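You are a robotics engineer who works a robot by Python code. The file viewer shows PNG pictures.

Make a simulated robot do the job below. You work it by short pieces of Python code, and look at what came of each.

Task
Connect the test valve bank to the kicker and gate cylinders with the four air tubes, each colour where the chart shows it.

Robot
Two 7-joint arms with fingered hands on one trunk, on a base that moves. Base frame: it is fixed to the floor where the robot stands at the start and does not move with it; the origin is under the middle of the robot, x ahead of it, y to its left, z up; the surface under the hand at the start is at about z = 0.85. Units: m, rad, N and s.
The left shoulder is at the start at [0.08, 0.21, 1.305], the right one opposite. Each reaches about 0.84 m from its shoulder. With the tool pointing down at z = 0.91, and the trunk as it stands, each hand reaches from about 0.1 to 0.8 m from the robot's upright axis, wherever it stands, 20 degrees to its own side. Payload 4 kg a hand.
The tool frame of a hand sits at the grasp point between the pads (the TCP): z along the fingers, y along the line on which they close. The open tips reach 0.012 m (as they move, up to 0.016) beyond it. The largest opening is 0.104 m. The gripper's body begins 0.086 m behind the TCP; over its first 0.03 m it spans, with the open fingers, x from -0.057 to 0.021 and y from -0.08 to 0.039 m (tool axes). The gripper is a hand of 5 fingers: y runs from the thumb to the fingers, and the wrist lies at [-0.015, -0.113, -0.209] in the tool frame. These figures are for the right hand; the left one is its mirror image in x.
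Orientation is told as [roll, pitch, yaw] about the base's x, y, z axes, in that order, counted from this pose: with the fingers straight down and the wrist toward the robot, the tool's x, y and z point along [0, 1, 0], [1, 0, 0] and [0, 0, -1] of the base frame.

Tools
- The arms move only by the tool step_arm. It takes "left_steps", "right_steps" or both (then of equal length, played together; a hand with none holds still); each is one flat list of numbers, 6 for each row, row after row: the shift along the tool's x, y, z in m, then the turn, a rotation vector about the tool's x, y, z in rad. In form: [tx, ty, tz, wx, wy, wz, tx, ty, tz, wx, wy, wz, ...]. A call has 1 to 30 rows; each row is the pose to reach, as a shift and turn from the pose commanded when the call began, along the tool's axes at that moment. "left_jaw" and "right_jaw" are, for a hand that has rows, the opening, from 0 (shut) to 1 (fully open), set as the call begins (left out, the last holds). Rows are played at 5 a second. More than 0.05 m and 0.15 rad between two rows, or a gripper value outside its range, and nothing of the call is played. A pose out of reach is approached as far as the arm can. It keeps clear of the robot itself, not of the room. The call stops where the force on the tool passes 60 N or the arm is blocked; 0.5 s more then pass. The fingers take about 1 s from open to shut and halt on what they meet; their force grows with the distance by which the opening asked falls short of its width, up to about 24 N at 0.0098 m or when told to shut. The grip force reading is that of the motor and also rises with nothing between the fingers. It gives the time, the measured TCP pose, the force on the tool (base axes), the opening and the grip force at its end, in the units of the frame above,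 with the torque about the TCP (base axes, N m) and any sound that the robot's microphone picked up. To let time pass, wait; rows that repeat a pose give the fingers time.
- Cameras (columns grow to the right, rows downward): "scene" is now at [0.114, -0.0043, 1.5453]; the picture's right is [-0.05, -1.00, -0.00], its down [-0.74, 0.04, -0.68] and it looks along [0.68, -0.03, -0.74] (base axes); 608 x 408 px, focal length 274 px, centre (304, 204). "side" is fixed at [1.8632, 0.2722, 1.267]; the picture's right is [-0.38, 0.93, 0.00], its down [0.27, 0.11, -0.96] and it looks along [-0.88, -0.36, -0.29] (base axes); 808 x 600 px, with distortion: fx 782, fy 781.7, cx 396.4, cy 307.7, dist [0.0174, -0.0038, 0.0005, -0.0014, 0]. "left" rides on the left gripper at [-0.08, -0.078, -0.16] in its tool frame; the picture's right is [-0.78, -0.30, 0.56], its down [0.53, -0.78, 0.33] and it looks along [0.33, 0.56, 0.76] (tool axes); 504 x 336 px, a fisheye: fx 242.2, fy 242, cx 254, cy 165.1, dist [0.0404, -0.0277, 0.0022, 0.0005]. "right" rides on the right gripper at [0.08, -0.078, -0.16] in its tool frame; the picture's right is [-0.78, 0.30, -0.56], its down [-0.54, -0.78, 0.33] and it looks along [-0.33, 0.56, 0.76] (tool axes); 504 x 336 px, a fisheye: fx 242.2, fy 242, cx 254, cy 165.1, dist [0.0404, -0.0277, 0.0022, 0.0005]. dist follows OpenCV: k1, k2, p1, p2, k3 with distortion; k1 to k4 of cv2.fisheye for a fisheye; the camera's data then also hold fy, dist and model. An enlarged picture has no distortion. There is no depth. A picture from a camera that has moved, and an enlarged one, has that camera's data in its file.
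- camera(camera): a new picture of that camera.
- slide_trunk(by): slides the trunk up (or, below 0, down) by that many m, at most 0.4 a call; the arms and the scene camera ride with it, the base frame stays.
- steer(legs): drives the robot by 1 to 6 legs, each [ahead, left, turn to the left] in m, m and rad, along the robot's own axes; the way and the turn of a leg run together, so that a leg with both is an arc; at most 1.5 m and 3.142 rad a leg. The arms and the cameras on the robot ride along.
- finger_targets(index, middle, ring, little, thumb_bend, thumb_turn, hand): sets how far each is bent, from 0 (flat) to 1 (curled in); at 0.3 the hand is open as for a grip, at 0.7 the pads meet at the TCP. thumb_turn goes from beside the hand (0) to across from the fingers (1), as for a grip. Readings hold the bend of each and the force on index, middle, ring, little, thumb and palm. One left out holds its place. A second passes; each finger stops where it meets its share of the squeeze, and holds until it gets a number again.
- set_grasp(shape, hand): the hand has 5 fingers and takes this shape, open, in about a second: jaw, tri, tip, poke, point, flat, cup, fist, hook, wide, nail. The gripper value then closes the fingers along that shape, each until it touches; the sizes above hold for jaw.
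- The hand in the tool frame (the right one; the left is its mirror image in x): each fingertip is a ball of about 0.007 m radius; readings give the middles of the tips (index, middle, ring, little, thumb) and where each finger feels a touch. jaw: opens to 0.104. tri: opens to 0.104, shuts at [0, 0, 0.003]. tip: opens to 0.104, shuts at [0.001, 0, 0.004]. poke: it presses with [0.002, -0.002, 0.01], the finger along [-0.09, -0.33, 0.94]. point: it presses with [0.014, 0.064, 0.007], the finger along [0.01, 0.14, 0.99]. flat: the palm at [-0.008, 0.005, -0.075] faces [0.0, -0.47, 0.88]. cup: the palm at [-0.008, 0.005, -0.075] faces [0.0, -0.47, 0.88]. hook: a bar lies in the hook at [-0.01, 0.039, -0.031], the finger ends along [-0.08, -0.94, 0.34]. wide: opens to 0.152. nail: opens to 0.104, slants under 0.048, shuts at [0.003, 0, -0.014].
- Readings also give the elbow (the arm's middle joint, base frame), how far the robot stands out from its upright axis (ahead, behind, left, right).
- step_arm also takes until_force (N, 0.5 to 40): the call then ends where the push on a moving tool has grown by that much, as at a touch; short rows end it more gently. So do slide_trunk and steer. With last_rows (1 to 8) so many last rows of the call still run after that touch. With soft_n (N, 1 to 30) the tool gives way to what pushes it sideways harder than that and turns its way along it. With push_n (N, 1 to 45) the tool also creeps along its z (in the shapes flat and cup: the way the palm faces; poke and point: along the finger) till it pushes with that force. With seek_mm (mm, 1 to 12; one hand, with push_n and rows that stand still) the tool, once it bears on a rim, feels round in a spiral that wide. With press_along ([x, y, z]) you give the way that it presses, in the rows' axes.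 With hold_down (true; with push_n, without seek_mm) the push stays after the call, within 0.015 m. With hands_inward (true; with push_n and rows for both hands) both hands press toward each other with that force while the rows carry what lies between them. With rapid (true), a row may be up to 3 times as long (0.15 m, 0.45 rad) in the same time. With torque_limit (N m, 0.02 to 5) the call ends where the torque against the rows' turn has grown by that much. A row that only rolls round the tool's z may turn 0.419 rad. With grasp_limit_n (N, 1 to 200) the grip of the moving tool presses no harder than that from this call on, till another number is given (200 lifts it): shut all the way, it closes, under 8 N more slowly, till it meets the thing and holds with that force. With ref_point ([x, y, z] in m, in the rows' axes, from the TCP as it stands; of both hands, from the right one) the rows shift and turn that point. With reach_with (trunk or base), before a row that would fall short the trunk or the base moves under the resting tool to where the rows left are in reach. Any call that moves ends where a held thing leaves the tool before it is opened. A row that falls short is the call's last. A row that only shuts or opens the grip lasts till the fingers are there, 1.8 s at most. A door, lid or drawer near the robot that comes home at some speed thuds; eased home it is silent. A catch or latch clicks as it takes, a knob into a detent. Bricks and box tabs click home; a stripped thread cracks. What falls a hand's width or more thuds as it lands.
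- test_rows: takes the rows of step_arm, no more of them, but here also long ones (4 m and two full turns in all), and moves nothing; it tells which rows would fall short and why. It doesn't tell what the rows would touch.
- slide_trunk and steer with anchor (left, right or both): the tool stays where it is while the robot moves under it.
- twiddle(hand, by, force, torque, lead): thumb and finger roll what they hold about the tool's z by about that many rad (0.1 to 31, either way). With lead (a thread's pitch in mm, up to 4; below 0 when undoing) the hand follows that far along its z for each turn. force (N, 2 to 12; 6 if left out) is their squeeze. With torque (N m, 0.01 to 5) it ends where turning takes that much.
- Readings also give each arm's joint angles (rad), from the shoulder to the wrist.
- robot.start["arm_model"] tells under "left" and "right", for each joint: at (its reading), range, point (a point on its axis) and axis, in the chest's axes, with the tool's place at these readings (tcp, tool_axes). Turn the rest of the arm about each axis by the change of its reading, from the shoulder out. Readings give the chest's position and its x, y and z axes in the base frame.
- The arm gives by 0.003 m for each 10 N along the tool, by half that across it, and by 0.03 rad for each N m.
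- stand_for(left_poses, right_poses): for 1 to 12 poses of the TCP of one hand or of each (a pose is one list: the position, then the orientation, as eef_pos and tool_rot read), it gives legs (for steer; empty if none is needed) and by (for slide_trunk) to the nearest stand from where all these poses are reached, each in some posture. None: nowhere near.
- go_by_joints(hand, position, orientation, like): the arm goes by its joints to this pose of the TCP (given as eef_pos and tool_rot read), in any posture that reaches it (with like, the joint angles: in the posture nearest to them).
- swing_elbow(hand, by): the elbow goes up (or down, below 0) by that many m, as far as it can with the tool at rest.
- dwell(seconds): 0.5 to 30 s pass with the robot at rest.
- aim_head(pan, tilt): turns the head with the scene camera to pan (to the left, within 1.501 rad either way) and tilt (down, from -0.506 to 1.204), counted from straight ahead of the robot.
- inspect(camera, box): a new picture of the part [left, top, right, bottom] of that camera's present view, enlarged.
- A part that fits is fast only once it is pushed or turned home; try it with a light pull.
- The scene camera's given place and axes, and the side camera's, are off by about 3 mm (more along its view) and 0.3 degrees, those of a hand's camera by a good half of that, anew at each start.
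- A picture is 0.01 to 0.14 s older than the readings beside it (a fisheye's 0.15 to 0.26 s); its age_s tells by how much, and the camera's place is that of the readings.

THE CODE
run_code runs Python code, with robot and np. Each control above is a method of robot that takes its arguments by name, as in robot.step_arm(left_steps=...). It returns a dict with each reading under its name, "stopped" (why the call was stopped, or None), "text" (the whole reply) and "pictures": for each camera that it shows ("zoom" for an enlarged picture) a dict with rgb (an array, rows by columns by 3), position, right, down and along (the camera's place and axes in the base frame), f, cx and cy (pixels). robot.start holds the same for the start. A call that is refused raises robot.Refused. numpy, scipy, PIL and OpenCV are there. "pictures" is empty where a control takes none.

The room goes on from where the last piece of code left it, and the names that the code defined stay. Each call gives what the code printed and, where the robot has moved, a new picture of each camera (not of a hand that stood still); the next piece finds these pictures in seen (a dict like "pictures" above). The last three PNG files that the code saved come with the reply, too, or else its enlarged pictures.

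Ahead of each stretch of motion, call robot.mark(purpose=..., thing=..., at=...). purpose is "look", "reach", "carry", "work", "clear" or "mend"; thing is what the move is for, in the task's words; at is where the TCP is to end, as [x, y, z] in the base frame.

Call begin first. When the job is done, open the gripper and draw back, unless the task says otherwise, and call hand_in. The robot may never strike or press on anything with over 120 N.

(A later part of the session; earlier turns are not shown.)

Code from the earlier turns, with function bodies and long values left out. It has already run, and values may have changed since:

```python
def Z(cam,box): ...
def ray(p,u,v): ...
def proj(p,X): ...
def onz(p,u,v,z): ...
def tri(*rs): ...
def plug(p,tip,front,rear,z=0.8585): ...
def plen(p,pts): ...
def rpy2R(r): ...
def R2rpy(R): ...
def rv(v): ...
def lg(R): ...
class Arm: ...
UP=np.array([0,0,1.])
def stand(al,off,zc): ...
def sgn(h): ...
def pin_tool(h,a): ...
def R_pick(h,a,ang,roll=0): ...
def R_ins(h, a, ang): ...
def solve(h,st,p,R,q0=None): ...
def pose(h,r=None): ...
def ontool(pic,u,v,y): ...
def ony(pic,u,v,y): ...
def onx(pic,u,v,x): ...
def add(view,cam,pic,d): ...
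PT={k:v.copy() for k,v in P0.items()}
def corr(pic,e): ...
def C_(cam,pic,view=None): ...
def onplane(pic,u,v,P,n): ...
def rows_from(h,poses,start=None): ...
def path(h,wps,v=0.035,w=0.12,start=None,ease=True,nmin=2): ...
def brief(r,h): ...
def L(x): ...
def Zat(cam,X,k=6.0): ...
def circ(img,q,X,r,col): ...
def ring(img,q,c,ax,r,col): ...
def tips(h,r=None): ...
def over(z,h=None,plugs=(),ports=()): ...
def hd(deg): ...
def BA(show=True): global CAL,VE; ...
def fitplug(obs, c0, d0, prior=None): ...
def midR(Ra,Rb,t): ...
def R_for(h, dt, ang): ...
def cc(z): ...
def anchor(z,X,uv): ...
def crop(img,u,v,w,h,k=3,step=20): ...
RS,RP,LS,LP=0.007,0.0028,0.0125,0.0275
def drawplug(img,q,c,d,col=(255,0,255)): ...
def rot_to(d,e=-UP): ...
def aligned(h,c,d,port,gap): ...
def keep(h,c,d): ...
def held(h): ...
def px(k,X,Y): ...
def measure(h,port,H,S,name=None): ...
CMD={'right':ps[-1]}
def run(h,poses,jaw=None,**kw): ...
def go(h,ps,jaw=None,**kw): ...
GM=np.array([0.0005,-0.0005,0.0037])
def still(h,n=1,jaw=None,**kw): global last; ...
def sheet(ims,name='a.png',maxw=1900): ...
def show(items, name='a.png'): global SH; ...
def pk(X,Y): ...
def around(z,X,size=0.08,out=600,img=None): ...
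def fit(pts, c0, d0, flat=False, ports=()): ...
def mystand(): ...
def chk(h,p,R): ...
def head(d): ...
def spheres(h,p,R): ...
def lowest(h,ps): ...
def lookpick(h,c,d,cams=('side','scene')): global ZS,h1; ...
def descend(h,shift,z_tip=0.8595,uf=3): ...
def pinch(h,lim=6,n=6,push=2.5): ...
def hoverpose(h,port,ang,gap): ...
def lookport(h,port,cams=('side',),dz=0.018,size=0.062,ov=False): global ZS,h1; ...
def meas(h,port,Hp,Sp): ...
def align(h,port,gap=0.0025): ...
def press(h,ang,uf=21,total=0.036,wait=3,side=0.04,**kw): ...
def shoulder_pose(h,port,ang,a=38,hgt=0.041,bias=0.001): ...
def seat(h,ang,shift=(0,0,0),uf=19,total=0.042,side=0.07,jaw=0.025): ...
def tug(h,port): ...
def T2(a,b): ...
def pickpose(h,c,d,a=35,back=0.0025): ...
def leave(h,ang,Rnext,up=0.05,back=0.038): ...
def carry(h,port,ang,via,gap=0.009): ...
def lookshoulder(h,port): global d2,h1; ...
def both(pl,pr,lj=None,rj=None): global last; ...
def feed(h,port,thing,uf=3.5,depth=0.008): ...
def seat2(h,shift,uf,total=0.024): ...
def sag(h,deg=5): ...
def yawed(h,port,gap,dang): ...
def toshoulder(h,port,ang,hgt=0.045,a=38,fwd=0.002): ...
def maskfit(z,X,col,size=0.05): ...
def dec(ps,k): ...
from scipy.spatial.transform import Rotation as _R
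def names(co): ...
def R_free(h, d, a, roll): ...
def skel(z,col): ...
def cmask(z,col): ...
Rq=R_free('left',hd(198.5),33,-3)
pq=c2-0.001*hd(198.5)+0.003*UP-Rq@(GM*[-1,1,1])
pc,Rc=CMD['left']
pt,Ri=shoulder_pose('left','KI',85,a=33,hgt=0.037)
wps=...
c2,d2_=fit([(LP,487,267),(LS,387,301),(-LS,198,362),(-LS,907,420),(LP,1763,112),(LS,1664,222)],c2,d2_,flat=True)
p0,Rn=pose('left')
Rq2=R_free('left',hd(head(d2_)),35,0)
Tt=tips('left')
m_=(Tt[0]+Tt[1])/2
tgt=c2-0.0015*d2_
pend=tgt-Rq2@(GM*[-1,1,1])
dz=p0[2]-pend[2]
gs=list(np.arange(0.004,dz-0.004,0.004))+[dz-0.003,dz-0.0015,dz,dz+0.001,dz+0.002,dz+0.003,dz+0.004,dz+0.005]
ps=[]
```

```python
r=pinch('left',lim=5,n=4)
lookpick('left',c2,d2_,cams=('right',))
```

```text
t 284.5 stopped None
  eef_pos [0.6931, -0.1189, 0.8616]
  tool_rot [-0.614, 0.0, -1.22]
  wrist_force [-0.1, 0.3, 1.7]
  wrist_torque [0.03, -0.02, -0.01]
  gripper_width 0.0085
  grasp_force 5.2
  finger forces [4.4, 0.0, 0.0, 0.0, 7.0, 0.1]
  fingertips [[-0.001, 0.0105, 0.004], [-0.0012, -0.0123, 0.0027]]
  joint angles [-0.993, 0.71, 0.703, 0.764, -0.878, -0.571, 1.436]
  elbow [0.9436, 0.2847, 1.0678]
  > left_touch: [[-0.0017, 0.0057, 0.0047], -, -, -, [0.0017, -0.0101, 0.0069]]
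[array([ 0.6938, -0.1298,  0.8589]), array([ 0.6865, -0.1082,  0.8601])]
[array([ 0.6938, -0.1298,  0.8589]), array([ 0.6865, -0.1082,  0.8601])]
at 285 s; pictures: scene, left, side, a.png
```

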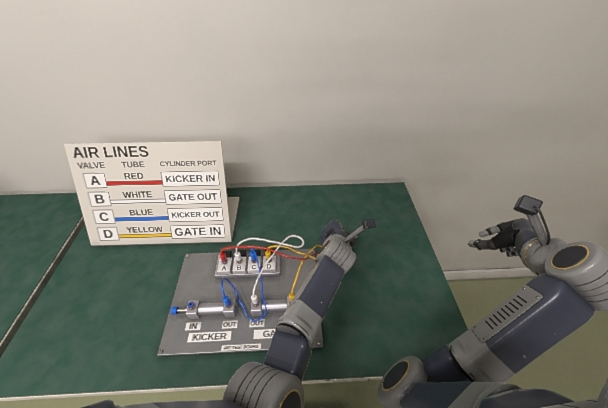

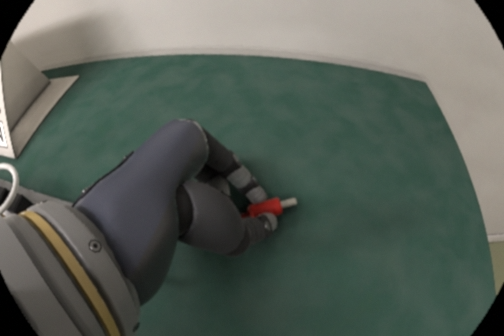

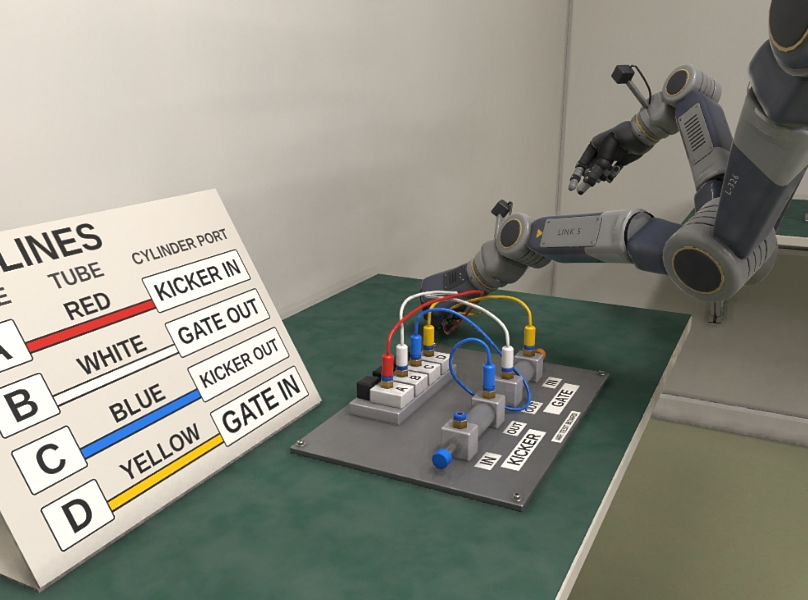

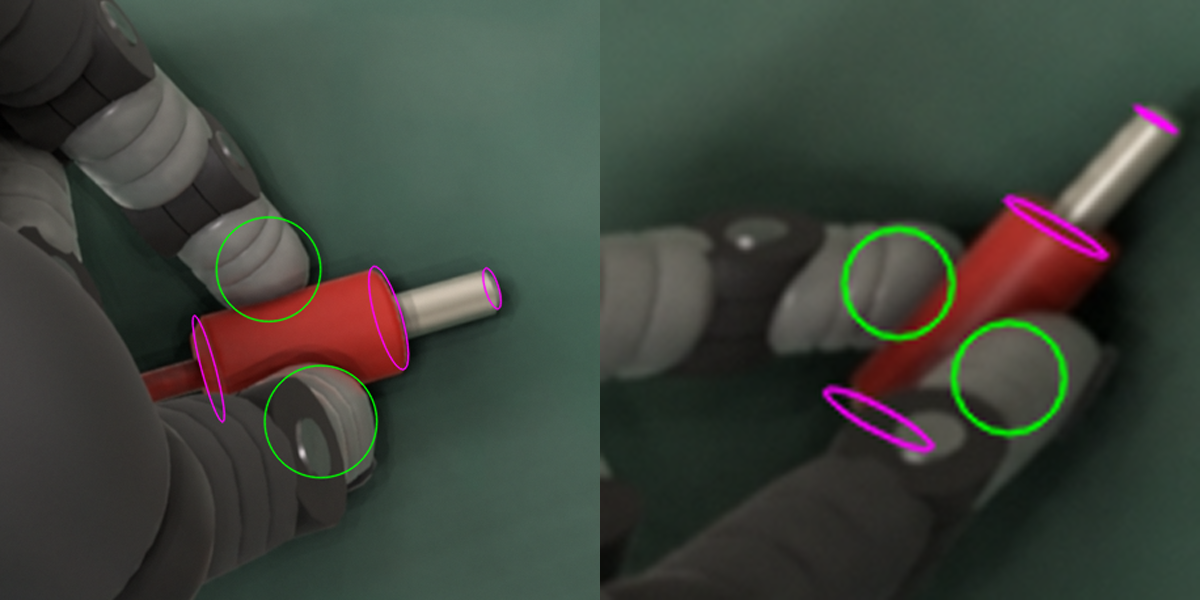

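```python
c2,d2_=fit([(LP,492,288),(LS,389,317),(-LS,203,368),(LP,1159,116),(LS,1060,224)],c2,d2_,flat=True)
keep('left',c2,d2_); sag('left',4)
ps=carry('left','KI',85,[((0.69,-0.075,0.955),0.04),((0.725,0.02,0.99),0.14),((0.83,0.065,1.035),0.38),((1.0,0.06,1.04),0.72),((1.105,0.055,1.005),0.92)])
for p_,R_ in ps[::3]: print(p_.round(3),{k:(v[0]-v[1]*UP).round(2).tolist() for k,v in spheres('left',p_,R_).items() if k in('cam','litpip','thumb','wrist')})
print(robot.test_rows(left_steps=rows_from('left',ps,CMD['left']))['text'])
```

```text
c [ 0.6891 -0.1204  0.8569] d [-0.9437 -0.3307 -0.0099] heading -160.7 pitch -0.6 res mm [ 0.5  0.   0.2  0.   0.9 -0.2 -0.3  0.3 -0.4  0.2]
in tool (array([-0.0008,  0.    ,  0.0063]), array([-0.8115, -0.0137,  0.5842])) 35.7
expected a 31.7
26
lowest {'cam': [1.227, 0.234, 0.933], 'litpip': [0.773, -0.021, 0.987], 'ringpip': [1.099, 0.066, 0.985], 'side': [1.131, 0.106, 1.008], 'thumb': [1.171, 0.105, 0.956], 'wr': [1.196, 0.157, 0.99], 'wrist': [1.255, 0.211, 1.018]}
[ 0.693 -0.119  0.866] {'cam': [0.69, -0.03, 1.03], 'litpip': [0.76, -0.12, 0.87], 'thumb': [0.71, -0.07, 0.9], 'wrist': [0.78, 0.03, 0.98]}
[ 0.691 -0.096  0.937] {'cam': [0.69, 0.0, 1.09], 'litpip': [0.76, -0.1, 0.94], 'thumb': [0.71, -0.05, 0.97], 'wrist': [0.78, 0.06, 1.05]}
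[ 0.705 -0.015  0.977] {'cam': [0.69, 0.1, 1.12], 'litpip': [0.77, -0.02, 0.99], 'thumb': [0.72, 0.04, 1.01], 'wrist': [0.79, 0.14, 1.08]}
[0.755 0.042 1.009] {'cam': [0.73, 0.18, 1.13], 'litpip': [0.82, 0.03, 1.03], 'thumb': [0.77, 0.1, 1.04], 'wrist': [0.84, 0.21, 1.11]}
[0.832 0.065 1.035] {'cam': [0.81, 0.23, 1.13], 'litpip': [0.88, 0.04, 1.07], 'thumb': [0.85, 0.13, 1.06], 'wrist': [0.92, 0.23, 1.13]}
[0.911 0.063 1.039] {'cam': [0.91, 0.25, 1.1], 'litpip': [0.94, 0.04, 1.09], 'thumb': [0.94, 0.13, 1.05], 'wrist': [1.01, 0.23, 1.12]}
[0.993 0.06  1.04 ] {'cam': [1.02, 0.26, 1.06], 'litpip': [1.0, 0.05, 1.1], 'thumb': [1.03, 0.12, 1.05], 'wrist': [1.1, 0.23, 1.11]}
[1.082 0.057 1.019] {'cam': [1.15, 0.25, 1.02], 'litpip': [1.07, 0.06, 1.08], 'thumb': [1.12, 0.11, 1.03], 'wrist': [1.2, 0.22, 1.09]}
[1.126 0.051 0.957] {'cam': [1.22, 0.24, 0.94], 'litpip': [1.11, 0.06, 1.01], 'thumb': [1.17, 0.11, 0.97], 'wrist': [1.25, 0.21, 1.03]}
every row is in reach
left fingertips at the last pose, as now bent (base frame): [[1.114, 0.051, 0.943], [1.133, 0.096, 0.981], [1.135, 0.093, 1.0], [1.136, 0.092, 1.013], [1.138, 0.05, 0.943]]
at 285 s; pictures: scene, side
```

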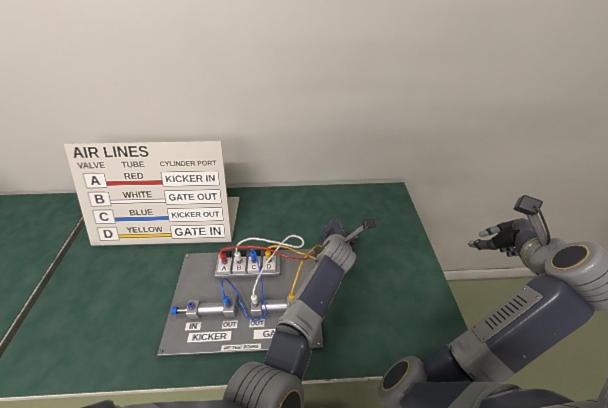

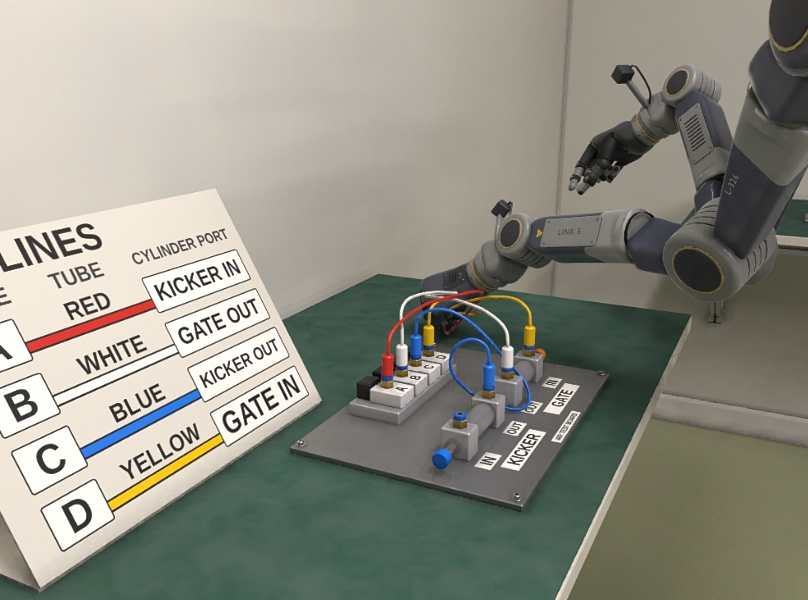

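```python
ps=carry('left','KI',85,[((0.69,-0.07,0.95),0.04),((0.715,0.04,0.985),0.14),((0.825,0.068,1.04),0.38),((1.0,0.05,1.05),0.72),((1.105,0.05,1.01),0.92)],gap=0.011)
robot.mark(purpose="carry",thing="red tube",at=L(ps[-1][0]))
r=go('left',ps,jaw=0,grasp_limit_n=3.5)
lookport('left','KI',dz=0.022,size=0.07)
```

```text
26
lowest {'cam': [1.227, 0.234, 0.935], 'litpip': [0.767, -0.006, 0.981], 'ringpip': [0.75, -0.016, 0.98], 'side': [0.775, 0.024, 1.01], 'thumb': [1.171, 0.105, 0.958], 'wr': [1.196, 0.157, 0.992], 'wrist': [1.255, 0.211, 1.02]}
t 291.0 stopped None
  eef_pos [1.1272, 0.0518, 0.9476]
  tool_rot [1.014, -0.016, 3.06]
  wrist_force [-0.5, -0.3, 0.0]
  wrist_torque [0.03, -0.02, 0.02]
  gripper_width 0.0092
  grasp_force 2.6
  finger forces [3.1, 0.0, 0.1, 0.0, 3.1, 0.0]
  fingertips [[-0.001, 0.0105, 0.004], [-0.0012, -0.0123, 0.0027]]
  joint angles [-0.881, -0.857, 0.918, 1.915, 1.827, -0.71, -2.602]
  elbow [1.2952, 0.5085, 1.1209]
  > left_touch: [[-0.0013, 0.0051, 0.0043], -, -, -, [0.0002, -0.0074, 0.0044]]
at 291 s; pictures: scene, left, side, a.png
```

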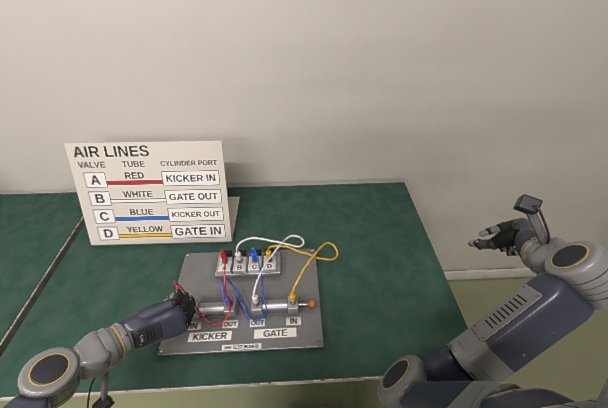

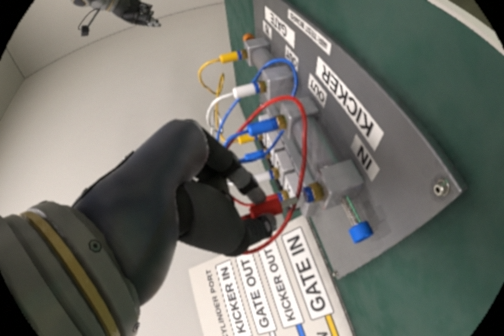

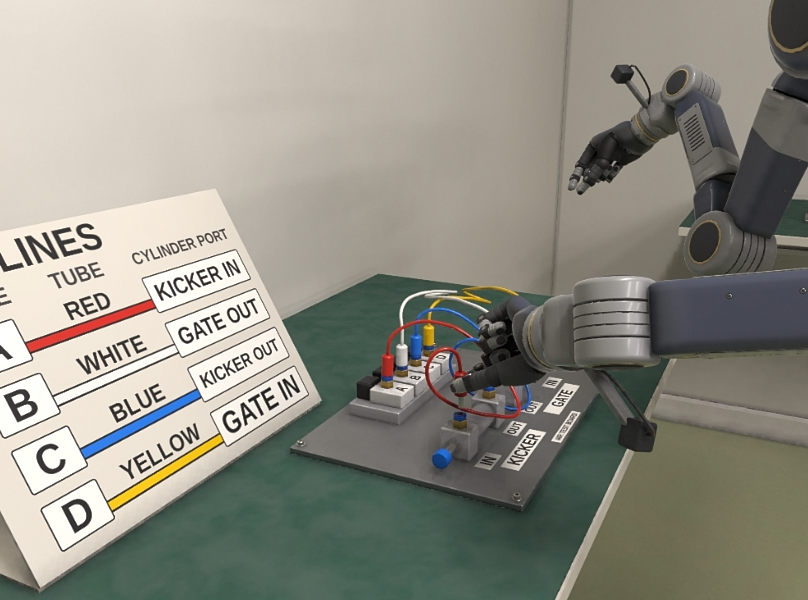

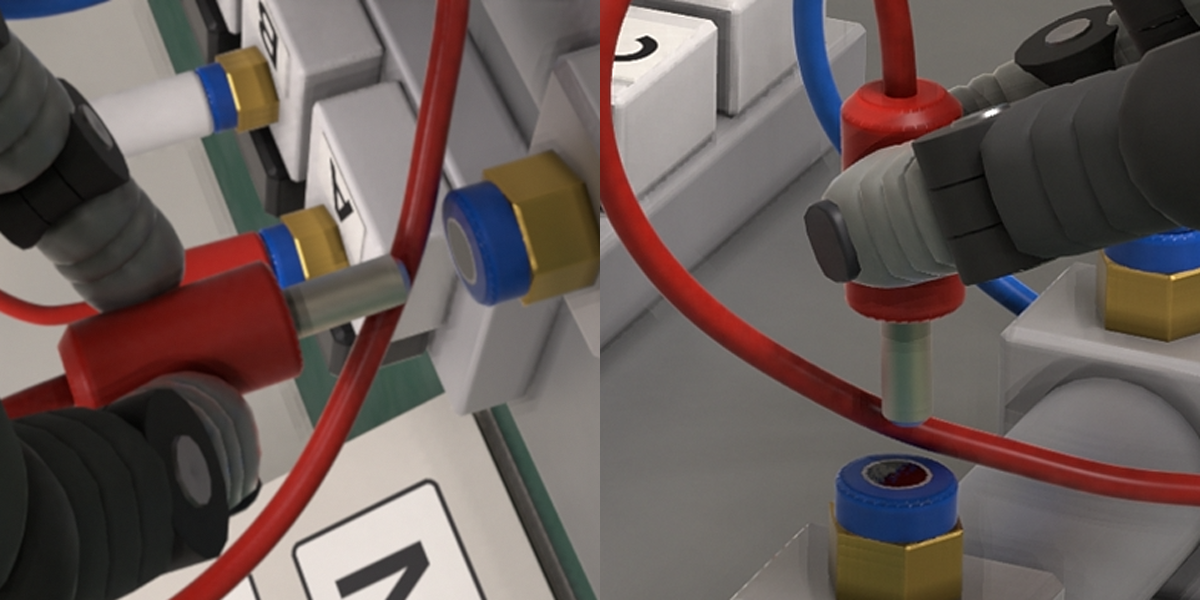

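```python
c,d=meas('left','KI',[(461,247),(405,282),(290,315),(72,365)],[(896,473),(907,417),(905,300),(900,98)])
robot.mark(purpose="carry",thing="red tube",at=L(aligned('left',c,d,'KI',0.003)[0]))
r=align('left','KI',0.003)
lookport('left','KI',dz=0.018,size=0.062)
```

```text
anchor left [-12.9   1.9]
anchor side [-0.2 -0.3]
c [1.1262 0.0468 0.9414] d [ 0.0721  0.0564 -0.9958] heading 38.0 pitch -84.7 res mm [ 0.4 -0.2 -0.8 -0.2  0.2  0.4 -0.2  0.7 -0.1  0.   0.3 -0.6]
tip-port mm [3.2 1.9 8.1] tilt 5.3
in tool (array([-0.0026,  0.0005,  0.0076]), array([-0.8772, -0.0832,  0.4729])) 28.3
t 291.9 stopped None
  eef_pos [1.1257, 0.0529, 0.9418]
  tool_rot [1.076, -0.081, 3.057]
  wrist_force [-0.1, 0.6, 0.0]
  wrist_torque [-0.01, 0.04, -0.02]
  gripper_width 0.0092
  grasp_force 3.1
  finger forces [3.0, 0.1, 0.0, 0.0, 3.1, 0.1]
  fingertips [[-0.001, 0.0105, 0.004], [-0.0012, -0.0123, 0.0027]]
  joint angles [-0.784, -0.785, 0.887, 1.841, 1.941, -0.796, -2.782]
  elbow [1.2723, 0.5172, 1.1019]
  > left_touch: [[-0.0013, 0.0042, 0.0047], -, -, -, [-0.0005, -0.008, 0.0039]]
at 292 s; pictures: scene, left, side, a.png
```

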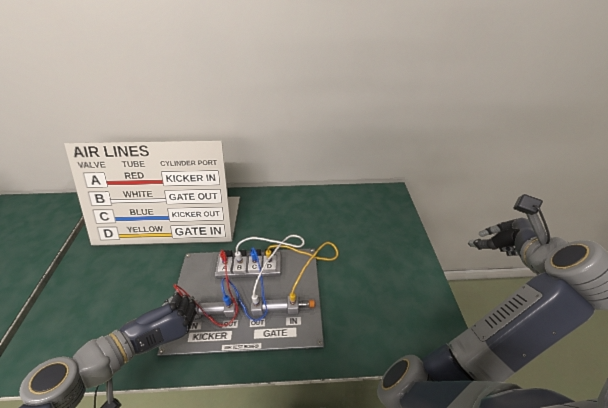

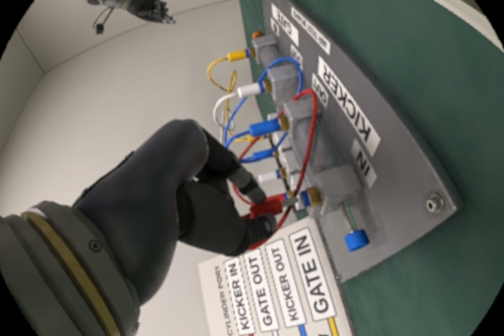

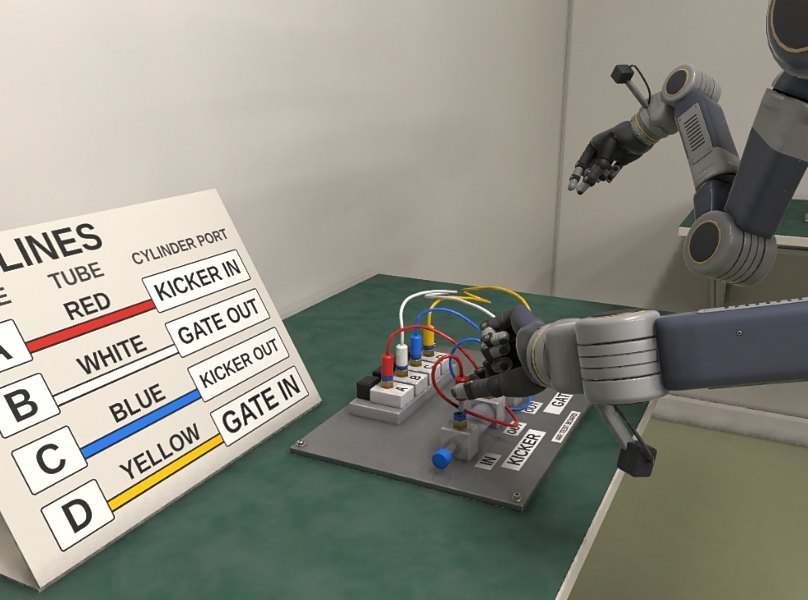

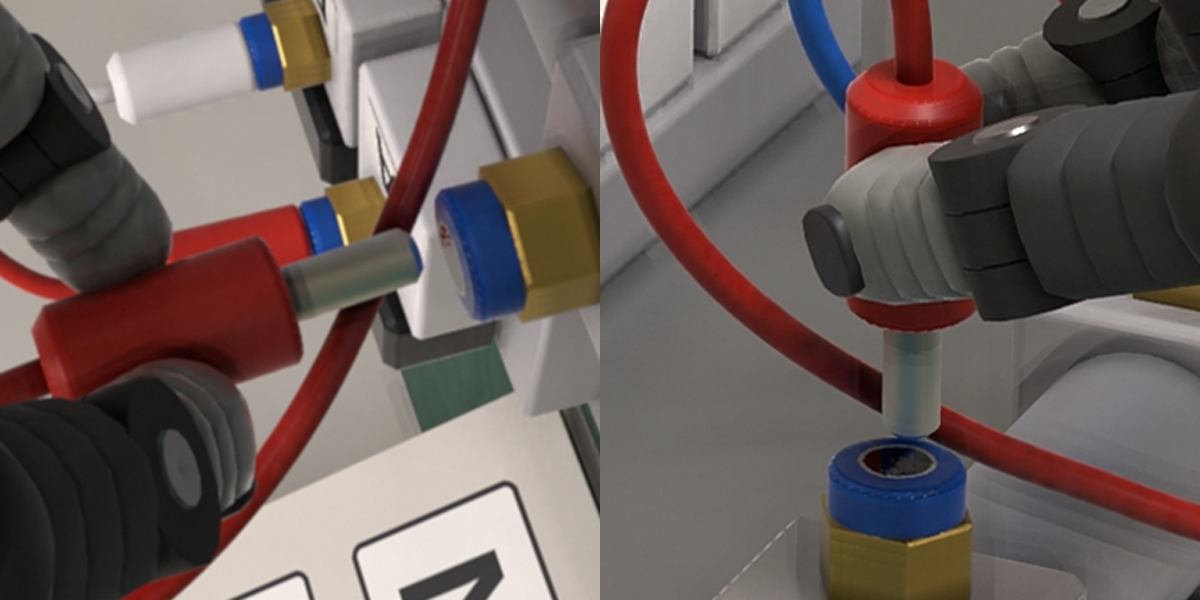

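```python
c,d=meas('left','KI',[(452,258),(417,252),(288,291),(45,352)],[(897,461),(911,430),(913,300),(914,77)])
off=c+LP*d-PT['KI']; sh=np.array([-off[0],-off[1],0.0015-off[2]]); print(sh)
pc,Rc=CMD['left']
r=run('left',[(pc+sh*np.array([0.7,0.7,0.4]),Rc),(pc+sh,Rc)])
lookport('left','KI',dz=0.018,size=0.062)
```

```text
anchor left [-11.7   0.6]
anchor side [0.2 0.1]
c [1.1241 0.0472 0.9364] d [-0.009   0.0073 -0.9999] heading 140.8 pitch -89.3 res mm [ 0.4 -0.1 -0.7 -0.1  0.3  0.2 -0.1  0.2 -0.1 -0.1  0.2 -0.2]
tip-port mm [-1.1  1.   2.9] tilt 0.7
in tool (array([-0.0021,  0.0006,  0.0077]), array([-0.8809, -0.0714,  0.4679])) 28.0
[ 0.0011 -0.001  -0.0014]
t 292.7 stopped None
  eef_pos [1.1255, 0.0512, 0.9399]
  tool_rot [1.075, -0.081, 3.058]
  wrist_force [-0.2, 0.5, -0.1]
  wrist_torque [0.02, -0.02, 0.02]
  gripper_width 0.0092
  grasp_force 2.6
  finger forces [3.1, 0.0, 0.0, 0.0, 3.1, 0.1]
  fingertips [[-0.001, 0.0105, 0.004], [-0.0012, -0.0123, 0.0027]]
  joint angles [-0.789, -0.782, 0.894, 1.833, 1.941, -0.799, -2.784]
  elbow [1.267, 0.5134, 1.1022]
  > left_touch: [[-0.0011, 0.0054, 0.0048], -, -, -, [0.0007, -0.0085, 0.0041]]
at 293 s; pictures: scene, side, a.png
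```

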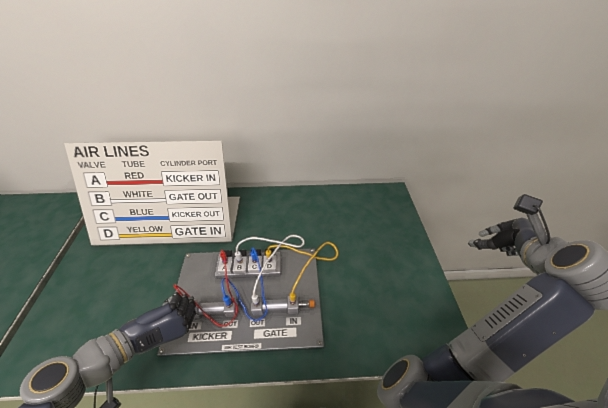

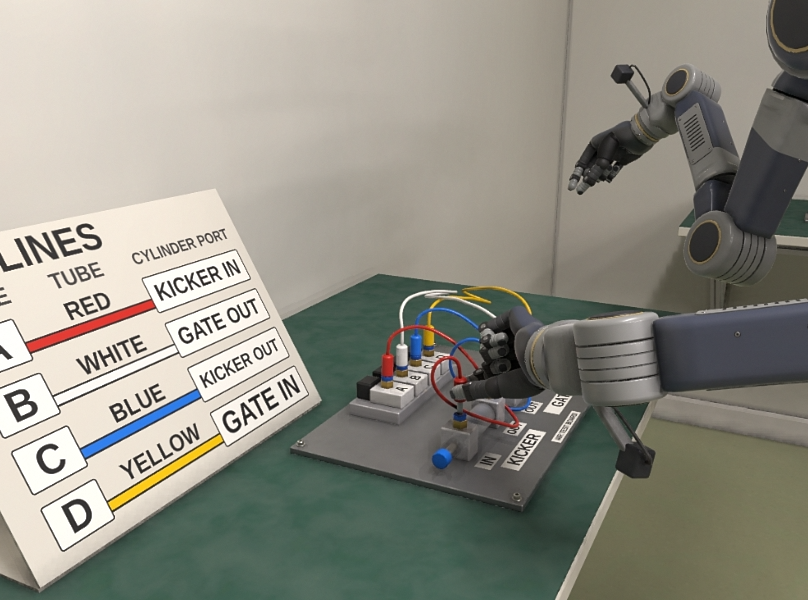

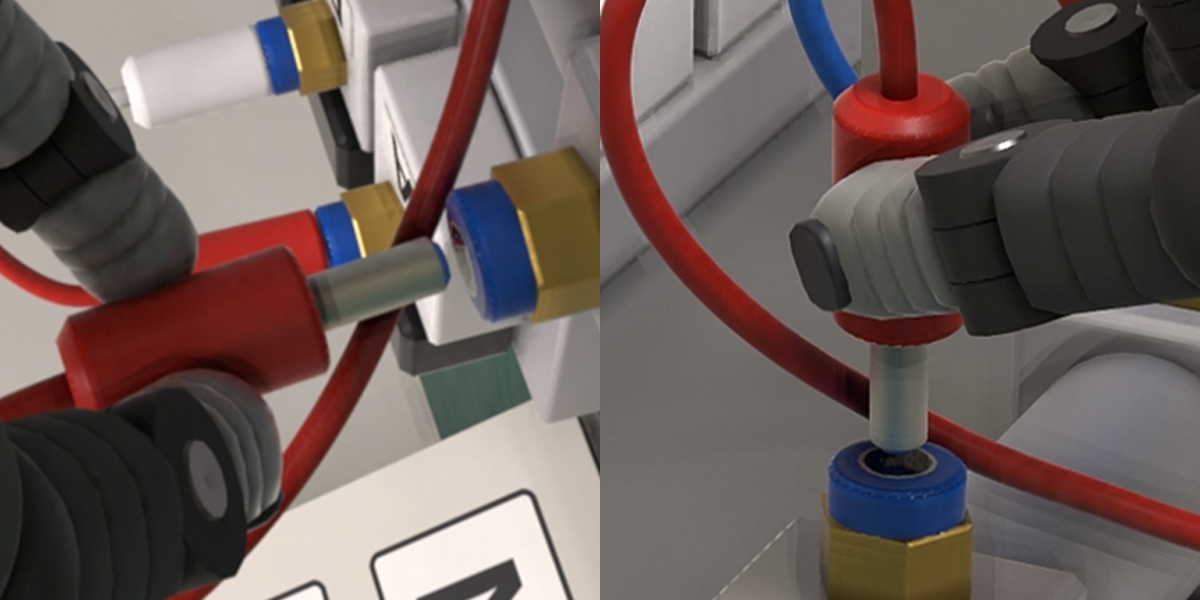

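```python
pc,Rc=CMD['left']
robot.mark(purpose="work",thing="red tube",at=L(pc-0.007*UP))
r=run('left',[(pc-g*UP,Rc) for g in (0.001,0.003,0.005,0.007,0.009,0.0105)],until_force=3.5)
print('went',pc[2]-pose('left')[0][2])
lookport('left','KI',dz=0.018,size=0.062)
```

```text
t 294.5 stopped stopped in row 6 (left hand): the force on the tool changed by as much as was asked; the commanded pose now lies on the row's line, as far along as the tool got
  eef_pos [1.1254, 0.0516, 0.9328]
  tool_rot [1.075, -0.081, 3.058]
  wrist_force [-0.9, 0.9, 1.2]
  wrist_torque [-0.01, -0.02, -0.01]
  gripper_width 0.0093
  grasp_force 2.7
  finger forces [3.2, 0.0, 0.0, 0.0, 2.8, 0.0]
  fingertips [[-0.001, 0.0105, 0.004], [-0.0001, -0.0128, 0.0029]]
  joint angles [-0.778, -0.766, 0.885, 1.808, 1.939, -0.808, -2.808]
  elbow [1.2672, 0.5127, 1.0979]
  > left_touch: [[-0.0009, 0.0059, 0.005], -, -, -, [0.0013, -0.0071, 0.0044]]
went 0.00803350107632994
at 295 s; pictures: scene, left, side, a.png
```

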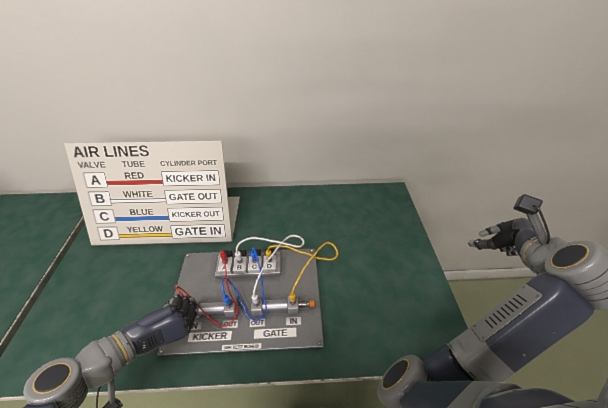

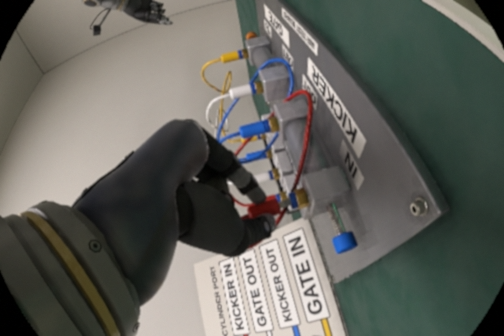

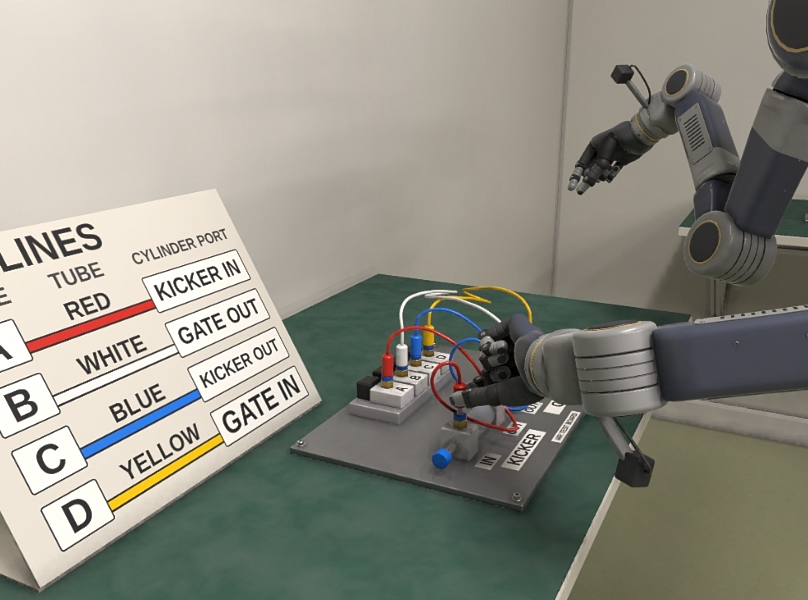

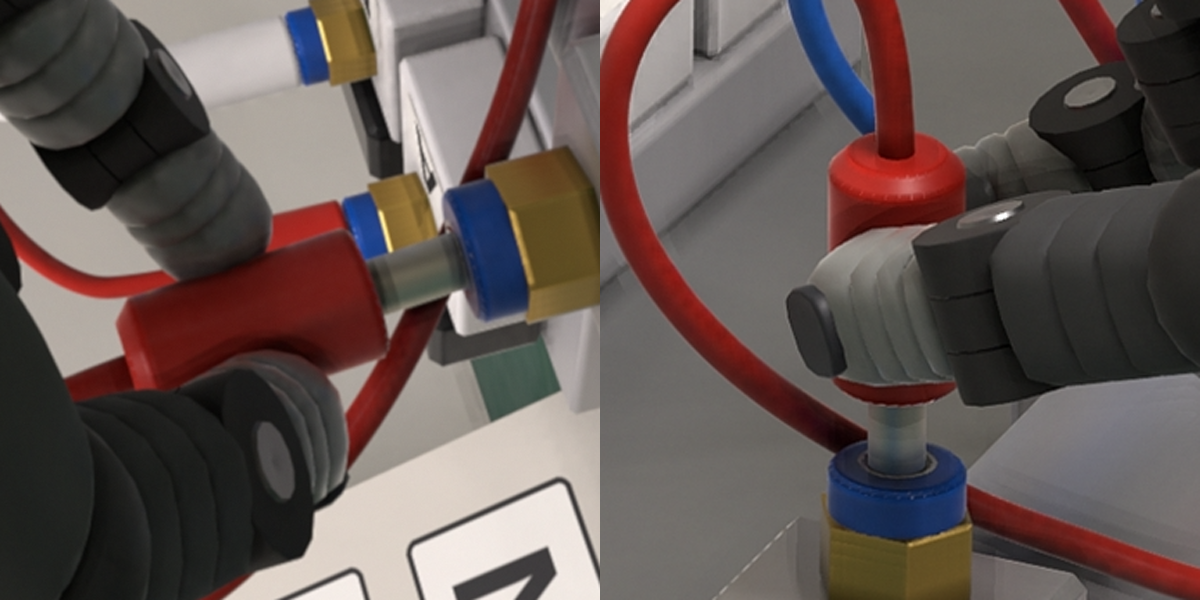

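```python
pm,Rm=pose('left'); pt,Rt=shoulder_pose('left','KI',85,a=38,hgt=0.045)
dd=np.degrees(_R.from_matrix(Rm.T@Rt).as_rotvec()); print(dd.round(1)); assert np.linalg.norm(dd)<20
robot.mark(purpose="work",thing="red tube",at=L(pt))
r=toshoulder('left','KI',85,hgt=0.045)
lookshoulder('left','KI')
```

```text
[ 2.4 -9.6  4. ]
t 296.8 stopped None
  eef_pos [1.1253, 0.0483, 0.9546]
  tool_rot [0.908, -0.003, 3.053]
  wrist_force [-0.2, -0.9, 0.0]
  wrist_torque [-0.01, 0.0, -0.01]
  gripper_width 0.0178
  grasp_force 0.2
  finger forces [0.0, 0.0, 0.0, 0.0, 0.0, 0.0]
  fingertips [[0.0007, 0.0166, 0.0041], [-0.0002, -0.0171, 0.0028]]
  joint angles [-1.026, -0.922, 1.004, 1.95, 1.728, -0.7, -2.34]
  elbow [1.3248, 0.4839, 1.1334]
mid-port [ 0.0003 -0.001   0.0468]
at 297 s; pictures: scene, left, side, a.png
```

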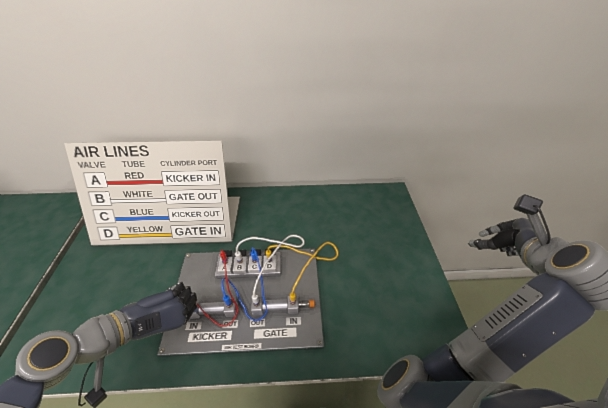

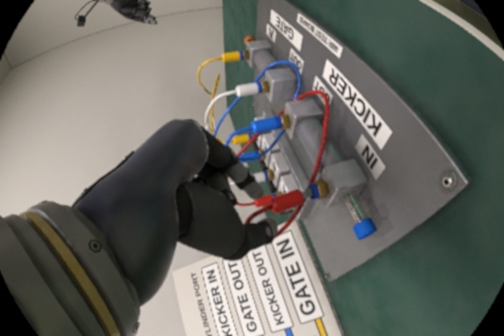

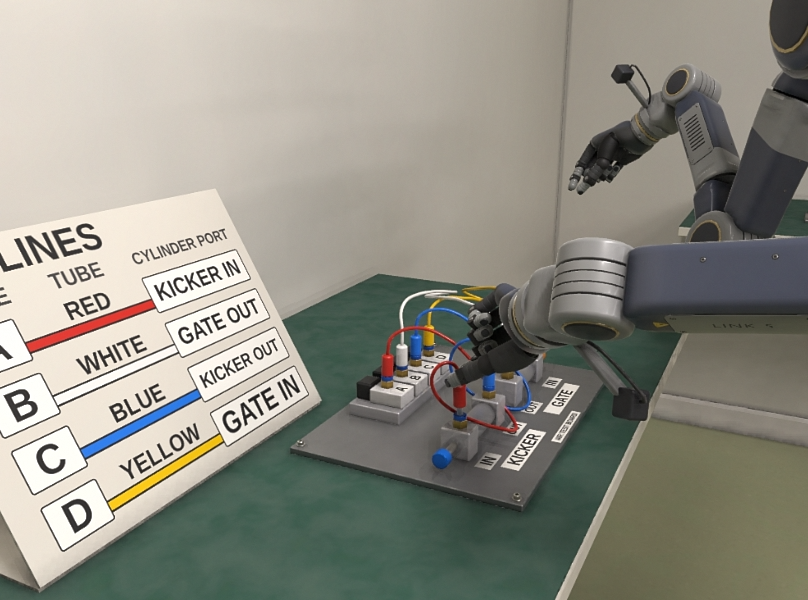

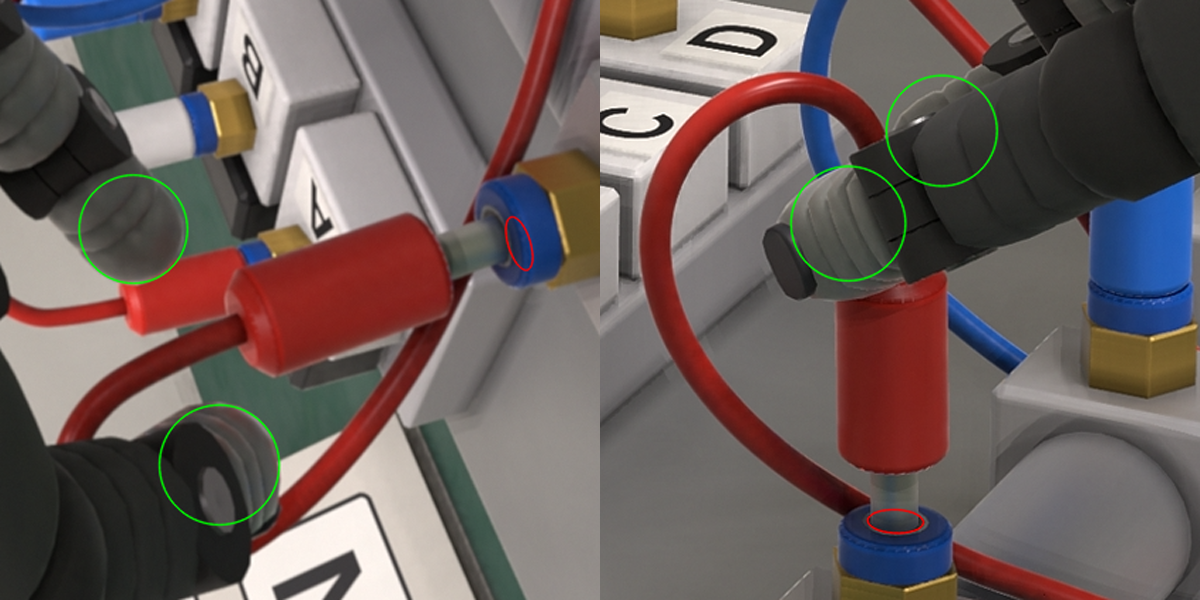

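```python
robot.mark(purpose="work",thing="red tube",at=L(PT['KI']+0.03*UP))
r=seat('left',85,shift=(0,-0.0005,0),total=0.039,side=0.04,jaw=0.02)
print(r.get('heard'))
lookshoulder('left','KI')
```

```text
t 300.0 stopped stopped in row 12 (left hand): the force on the tool changed by as much as was asked; the commanded pose now lies on the row's line, as far along as the tool got
  eef_pos [1.126, 0.0476, 0.9399]
  tool_rot [0.918, -0.007, 3.052]
  wrist_force [-1.2, 1.9, 4.6]
  wrist_torque [-0.03, 0.05, -0.05]
  gripper_width 0.0024
  grasp_force 4.8
  finger forces [4.0, 0.0, 0.1, 0.1, 0.0, 0.1]
  fingertips [[-0.0019, 0.0074, 0.0042], [0.0032, -0.0082, 0.0021]]
  joint angles [-1.002, -0.876, 0.976, 1.906, 1.73, -0.71, -2.407]
  elbow [1.3117, 0.4891, 1.122]
  > left_touch: [[-0.0037, 0.0038, 0.006], -, -, -, -]
SOUND heard snap
went 0.0147
snap
mid-port [ 0.0011 -0.0017  0.0326]
at 300 s; pictures: scene, left, side, a.png
```

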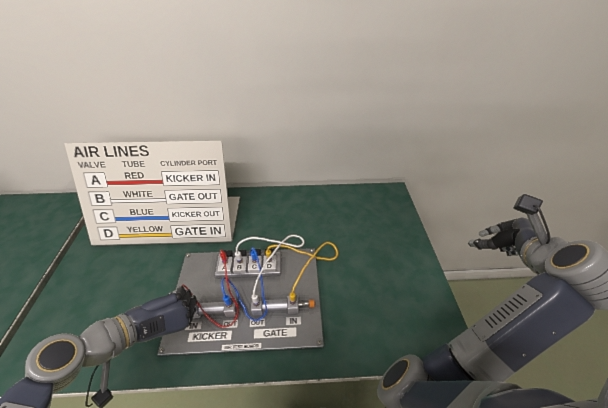

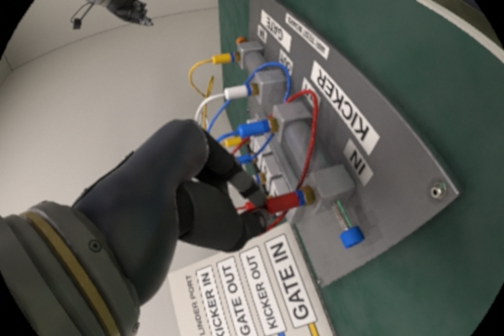

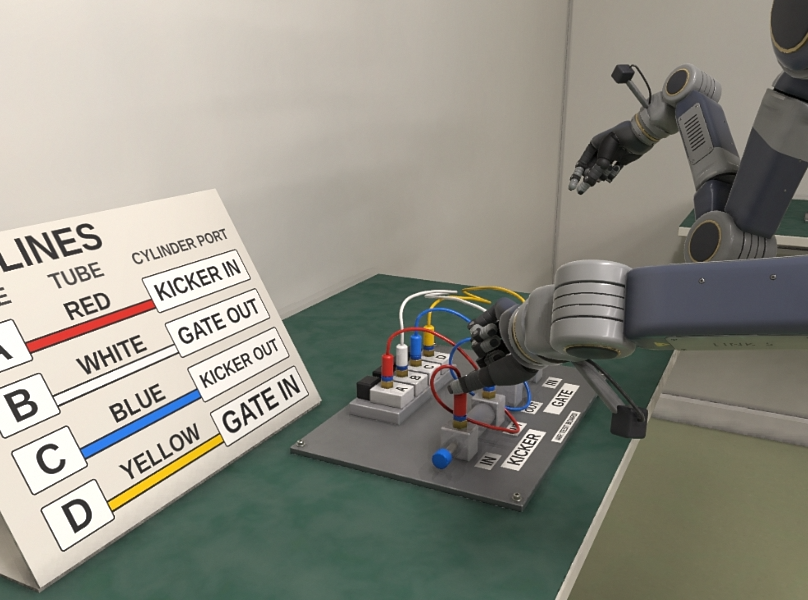

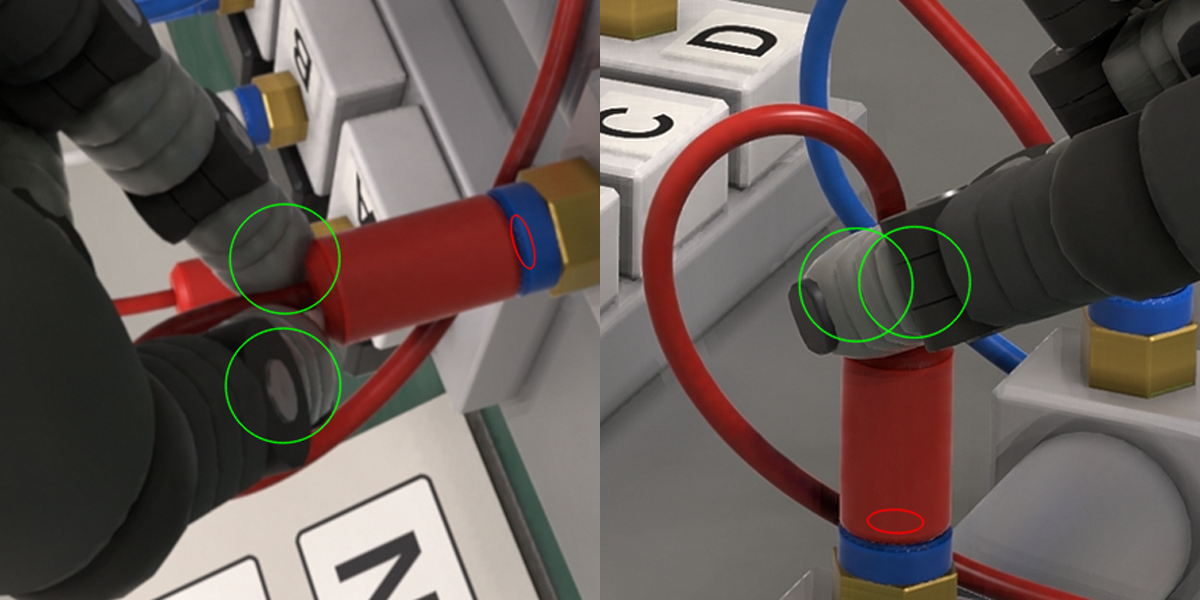

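```python
robot.mark(purpose="work",thing="red tube",at=L(PT['KI']+0.022*UP))
r=tug('left','KI')
lookshoulder('left','KI')
```

```text
t 301.2 stopped None
  eef_pos [1.1249, 0.048, 0.9237]
  tool_rot [0.909, 0.002, 3.052]
  wrist_force [0.2, 0.3, -0.6]
  wrist_torque [0.0, 0.03, -0.01]
  gripper_width 0.0174
  grasp_force 0.0
  finger forces [0.1, 0.1, 0.0, 0.1, 0.0, 0.1]
  fingertips [[-0.0009, 0.0157, 0.0047], [0.0002, -0.0168, 0.003]]
  joint angles [-0.993, -0.853, 0.951, 1.869, 1.723, -0.707, -2.44]
  elbow [1.3084, 0.4868, 1.1181]
t 303.5 stopped None
  eef_pos [1.1258, 0.0478, 0.925]
  tool_rot [0.908, 0.002, 3.051]
  wrist_force [-1.5, -0.1, -6.8]
  wrist_torque [-0.02, 0.01, -0.03]
  gripper_width 0.0085
  grasp_force 10.5
  finger forces [9.2, 0.0, 0.0, 0.0, 8.1, 0.0]
  fingertips [[-0.0012, 0.0121, 0.0042], [-0.0011, -0.0119, 0.0033]]
  joint angles [-0.997, -0.857, 0.956, 1.873, 1.719, -0.71, -2.431]
  elbow [1.3114, 0.4851, 1.1191]
  > left_touch: [[-0.0008, 0.007, 0.0039], -, -, -, [-0.0014, -0.0071, 0.003]]
mid-port [ 0.0005 -0.0009  0.0159]
at 303 s; pictures: scene, left, side, a.png
```

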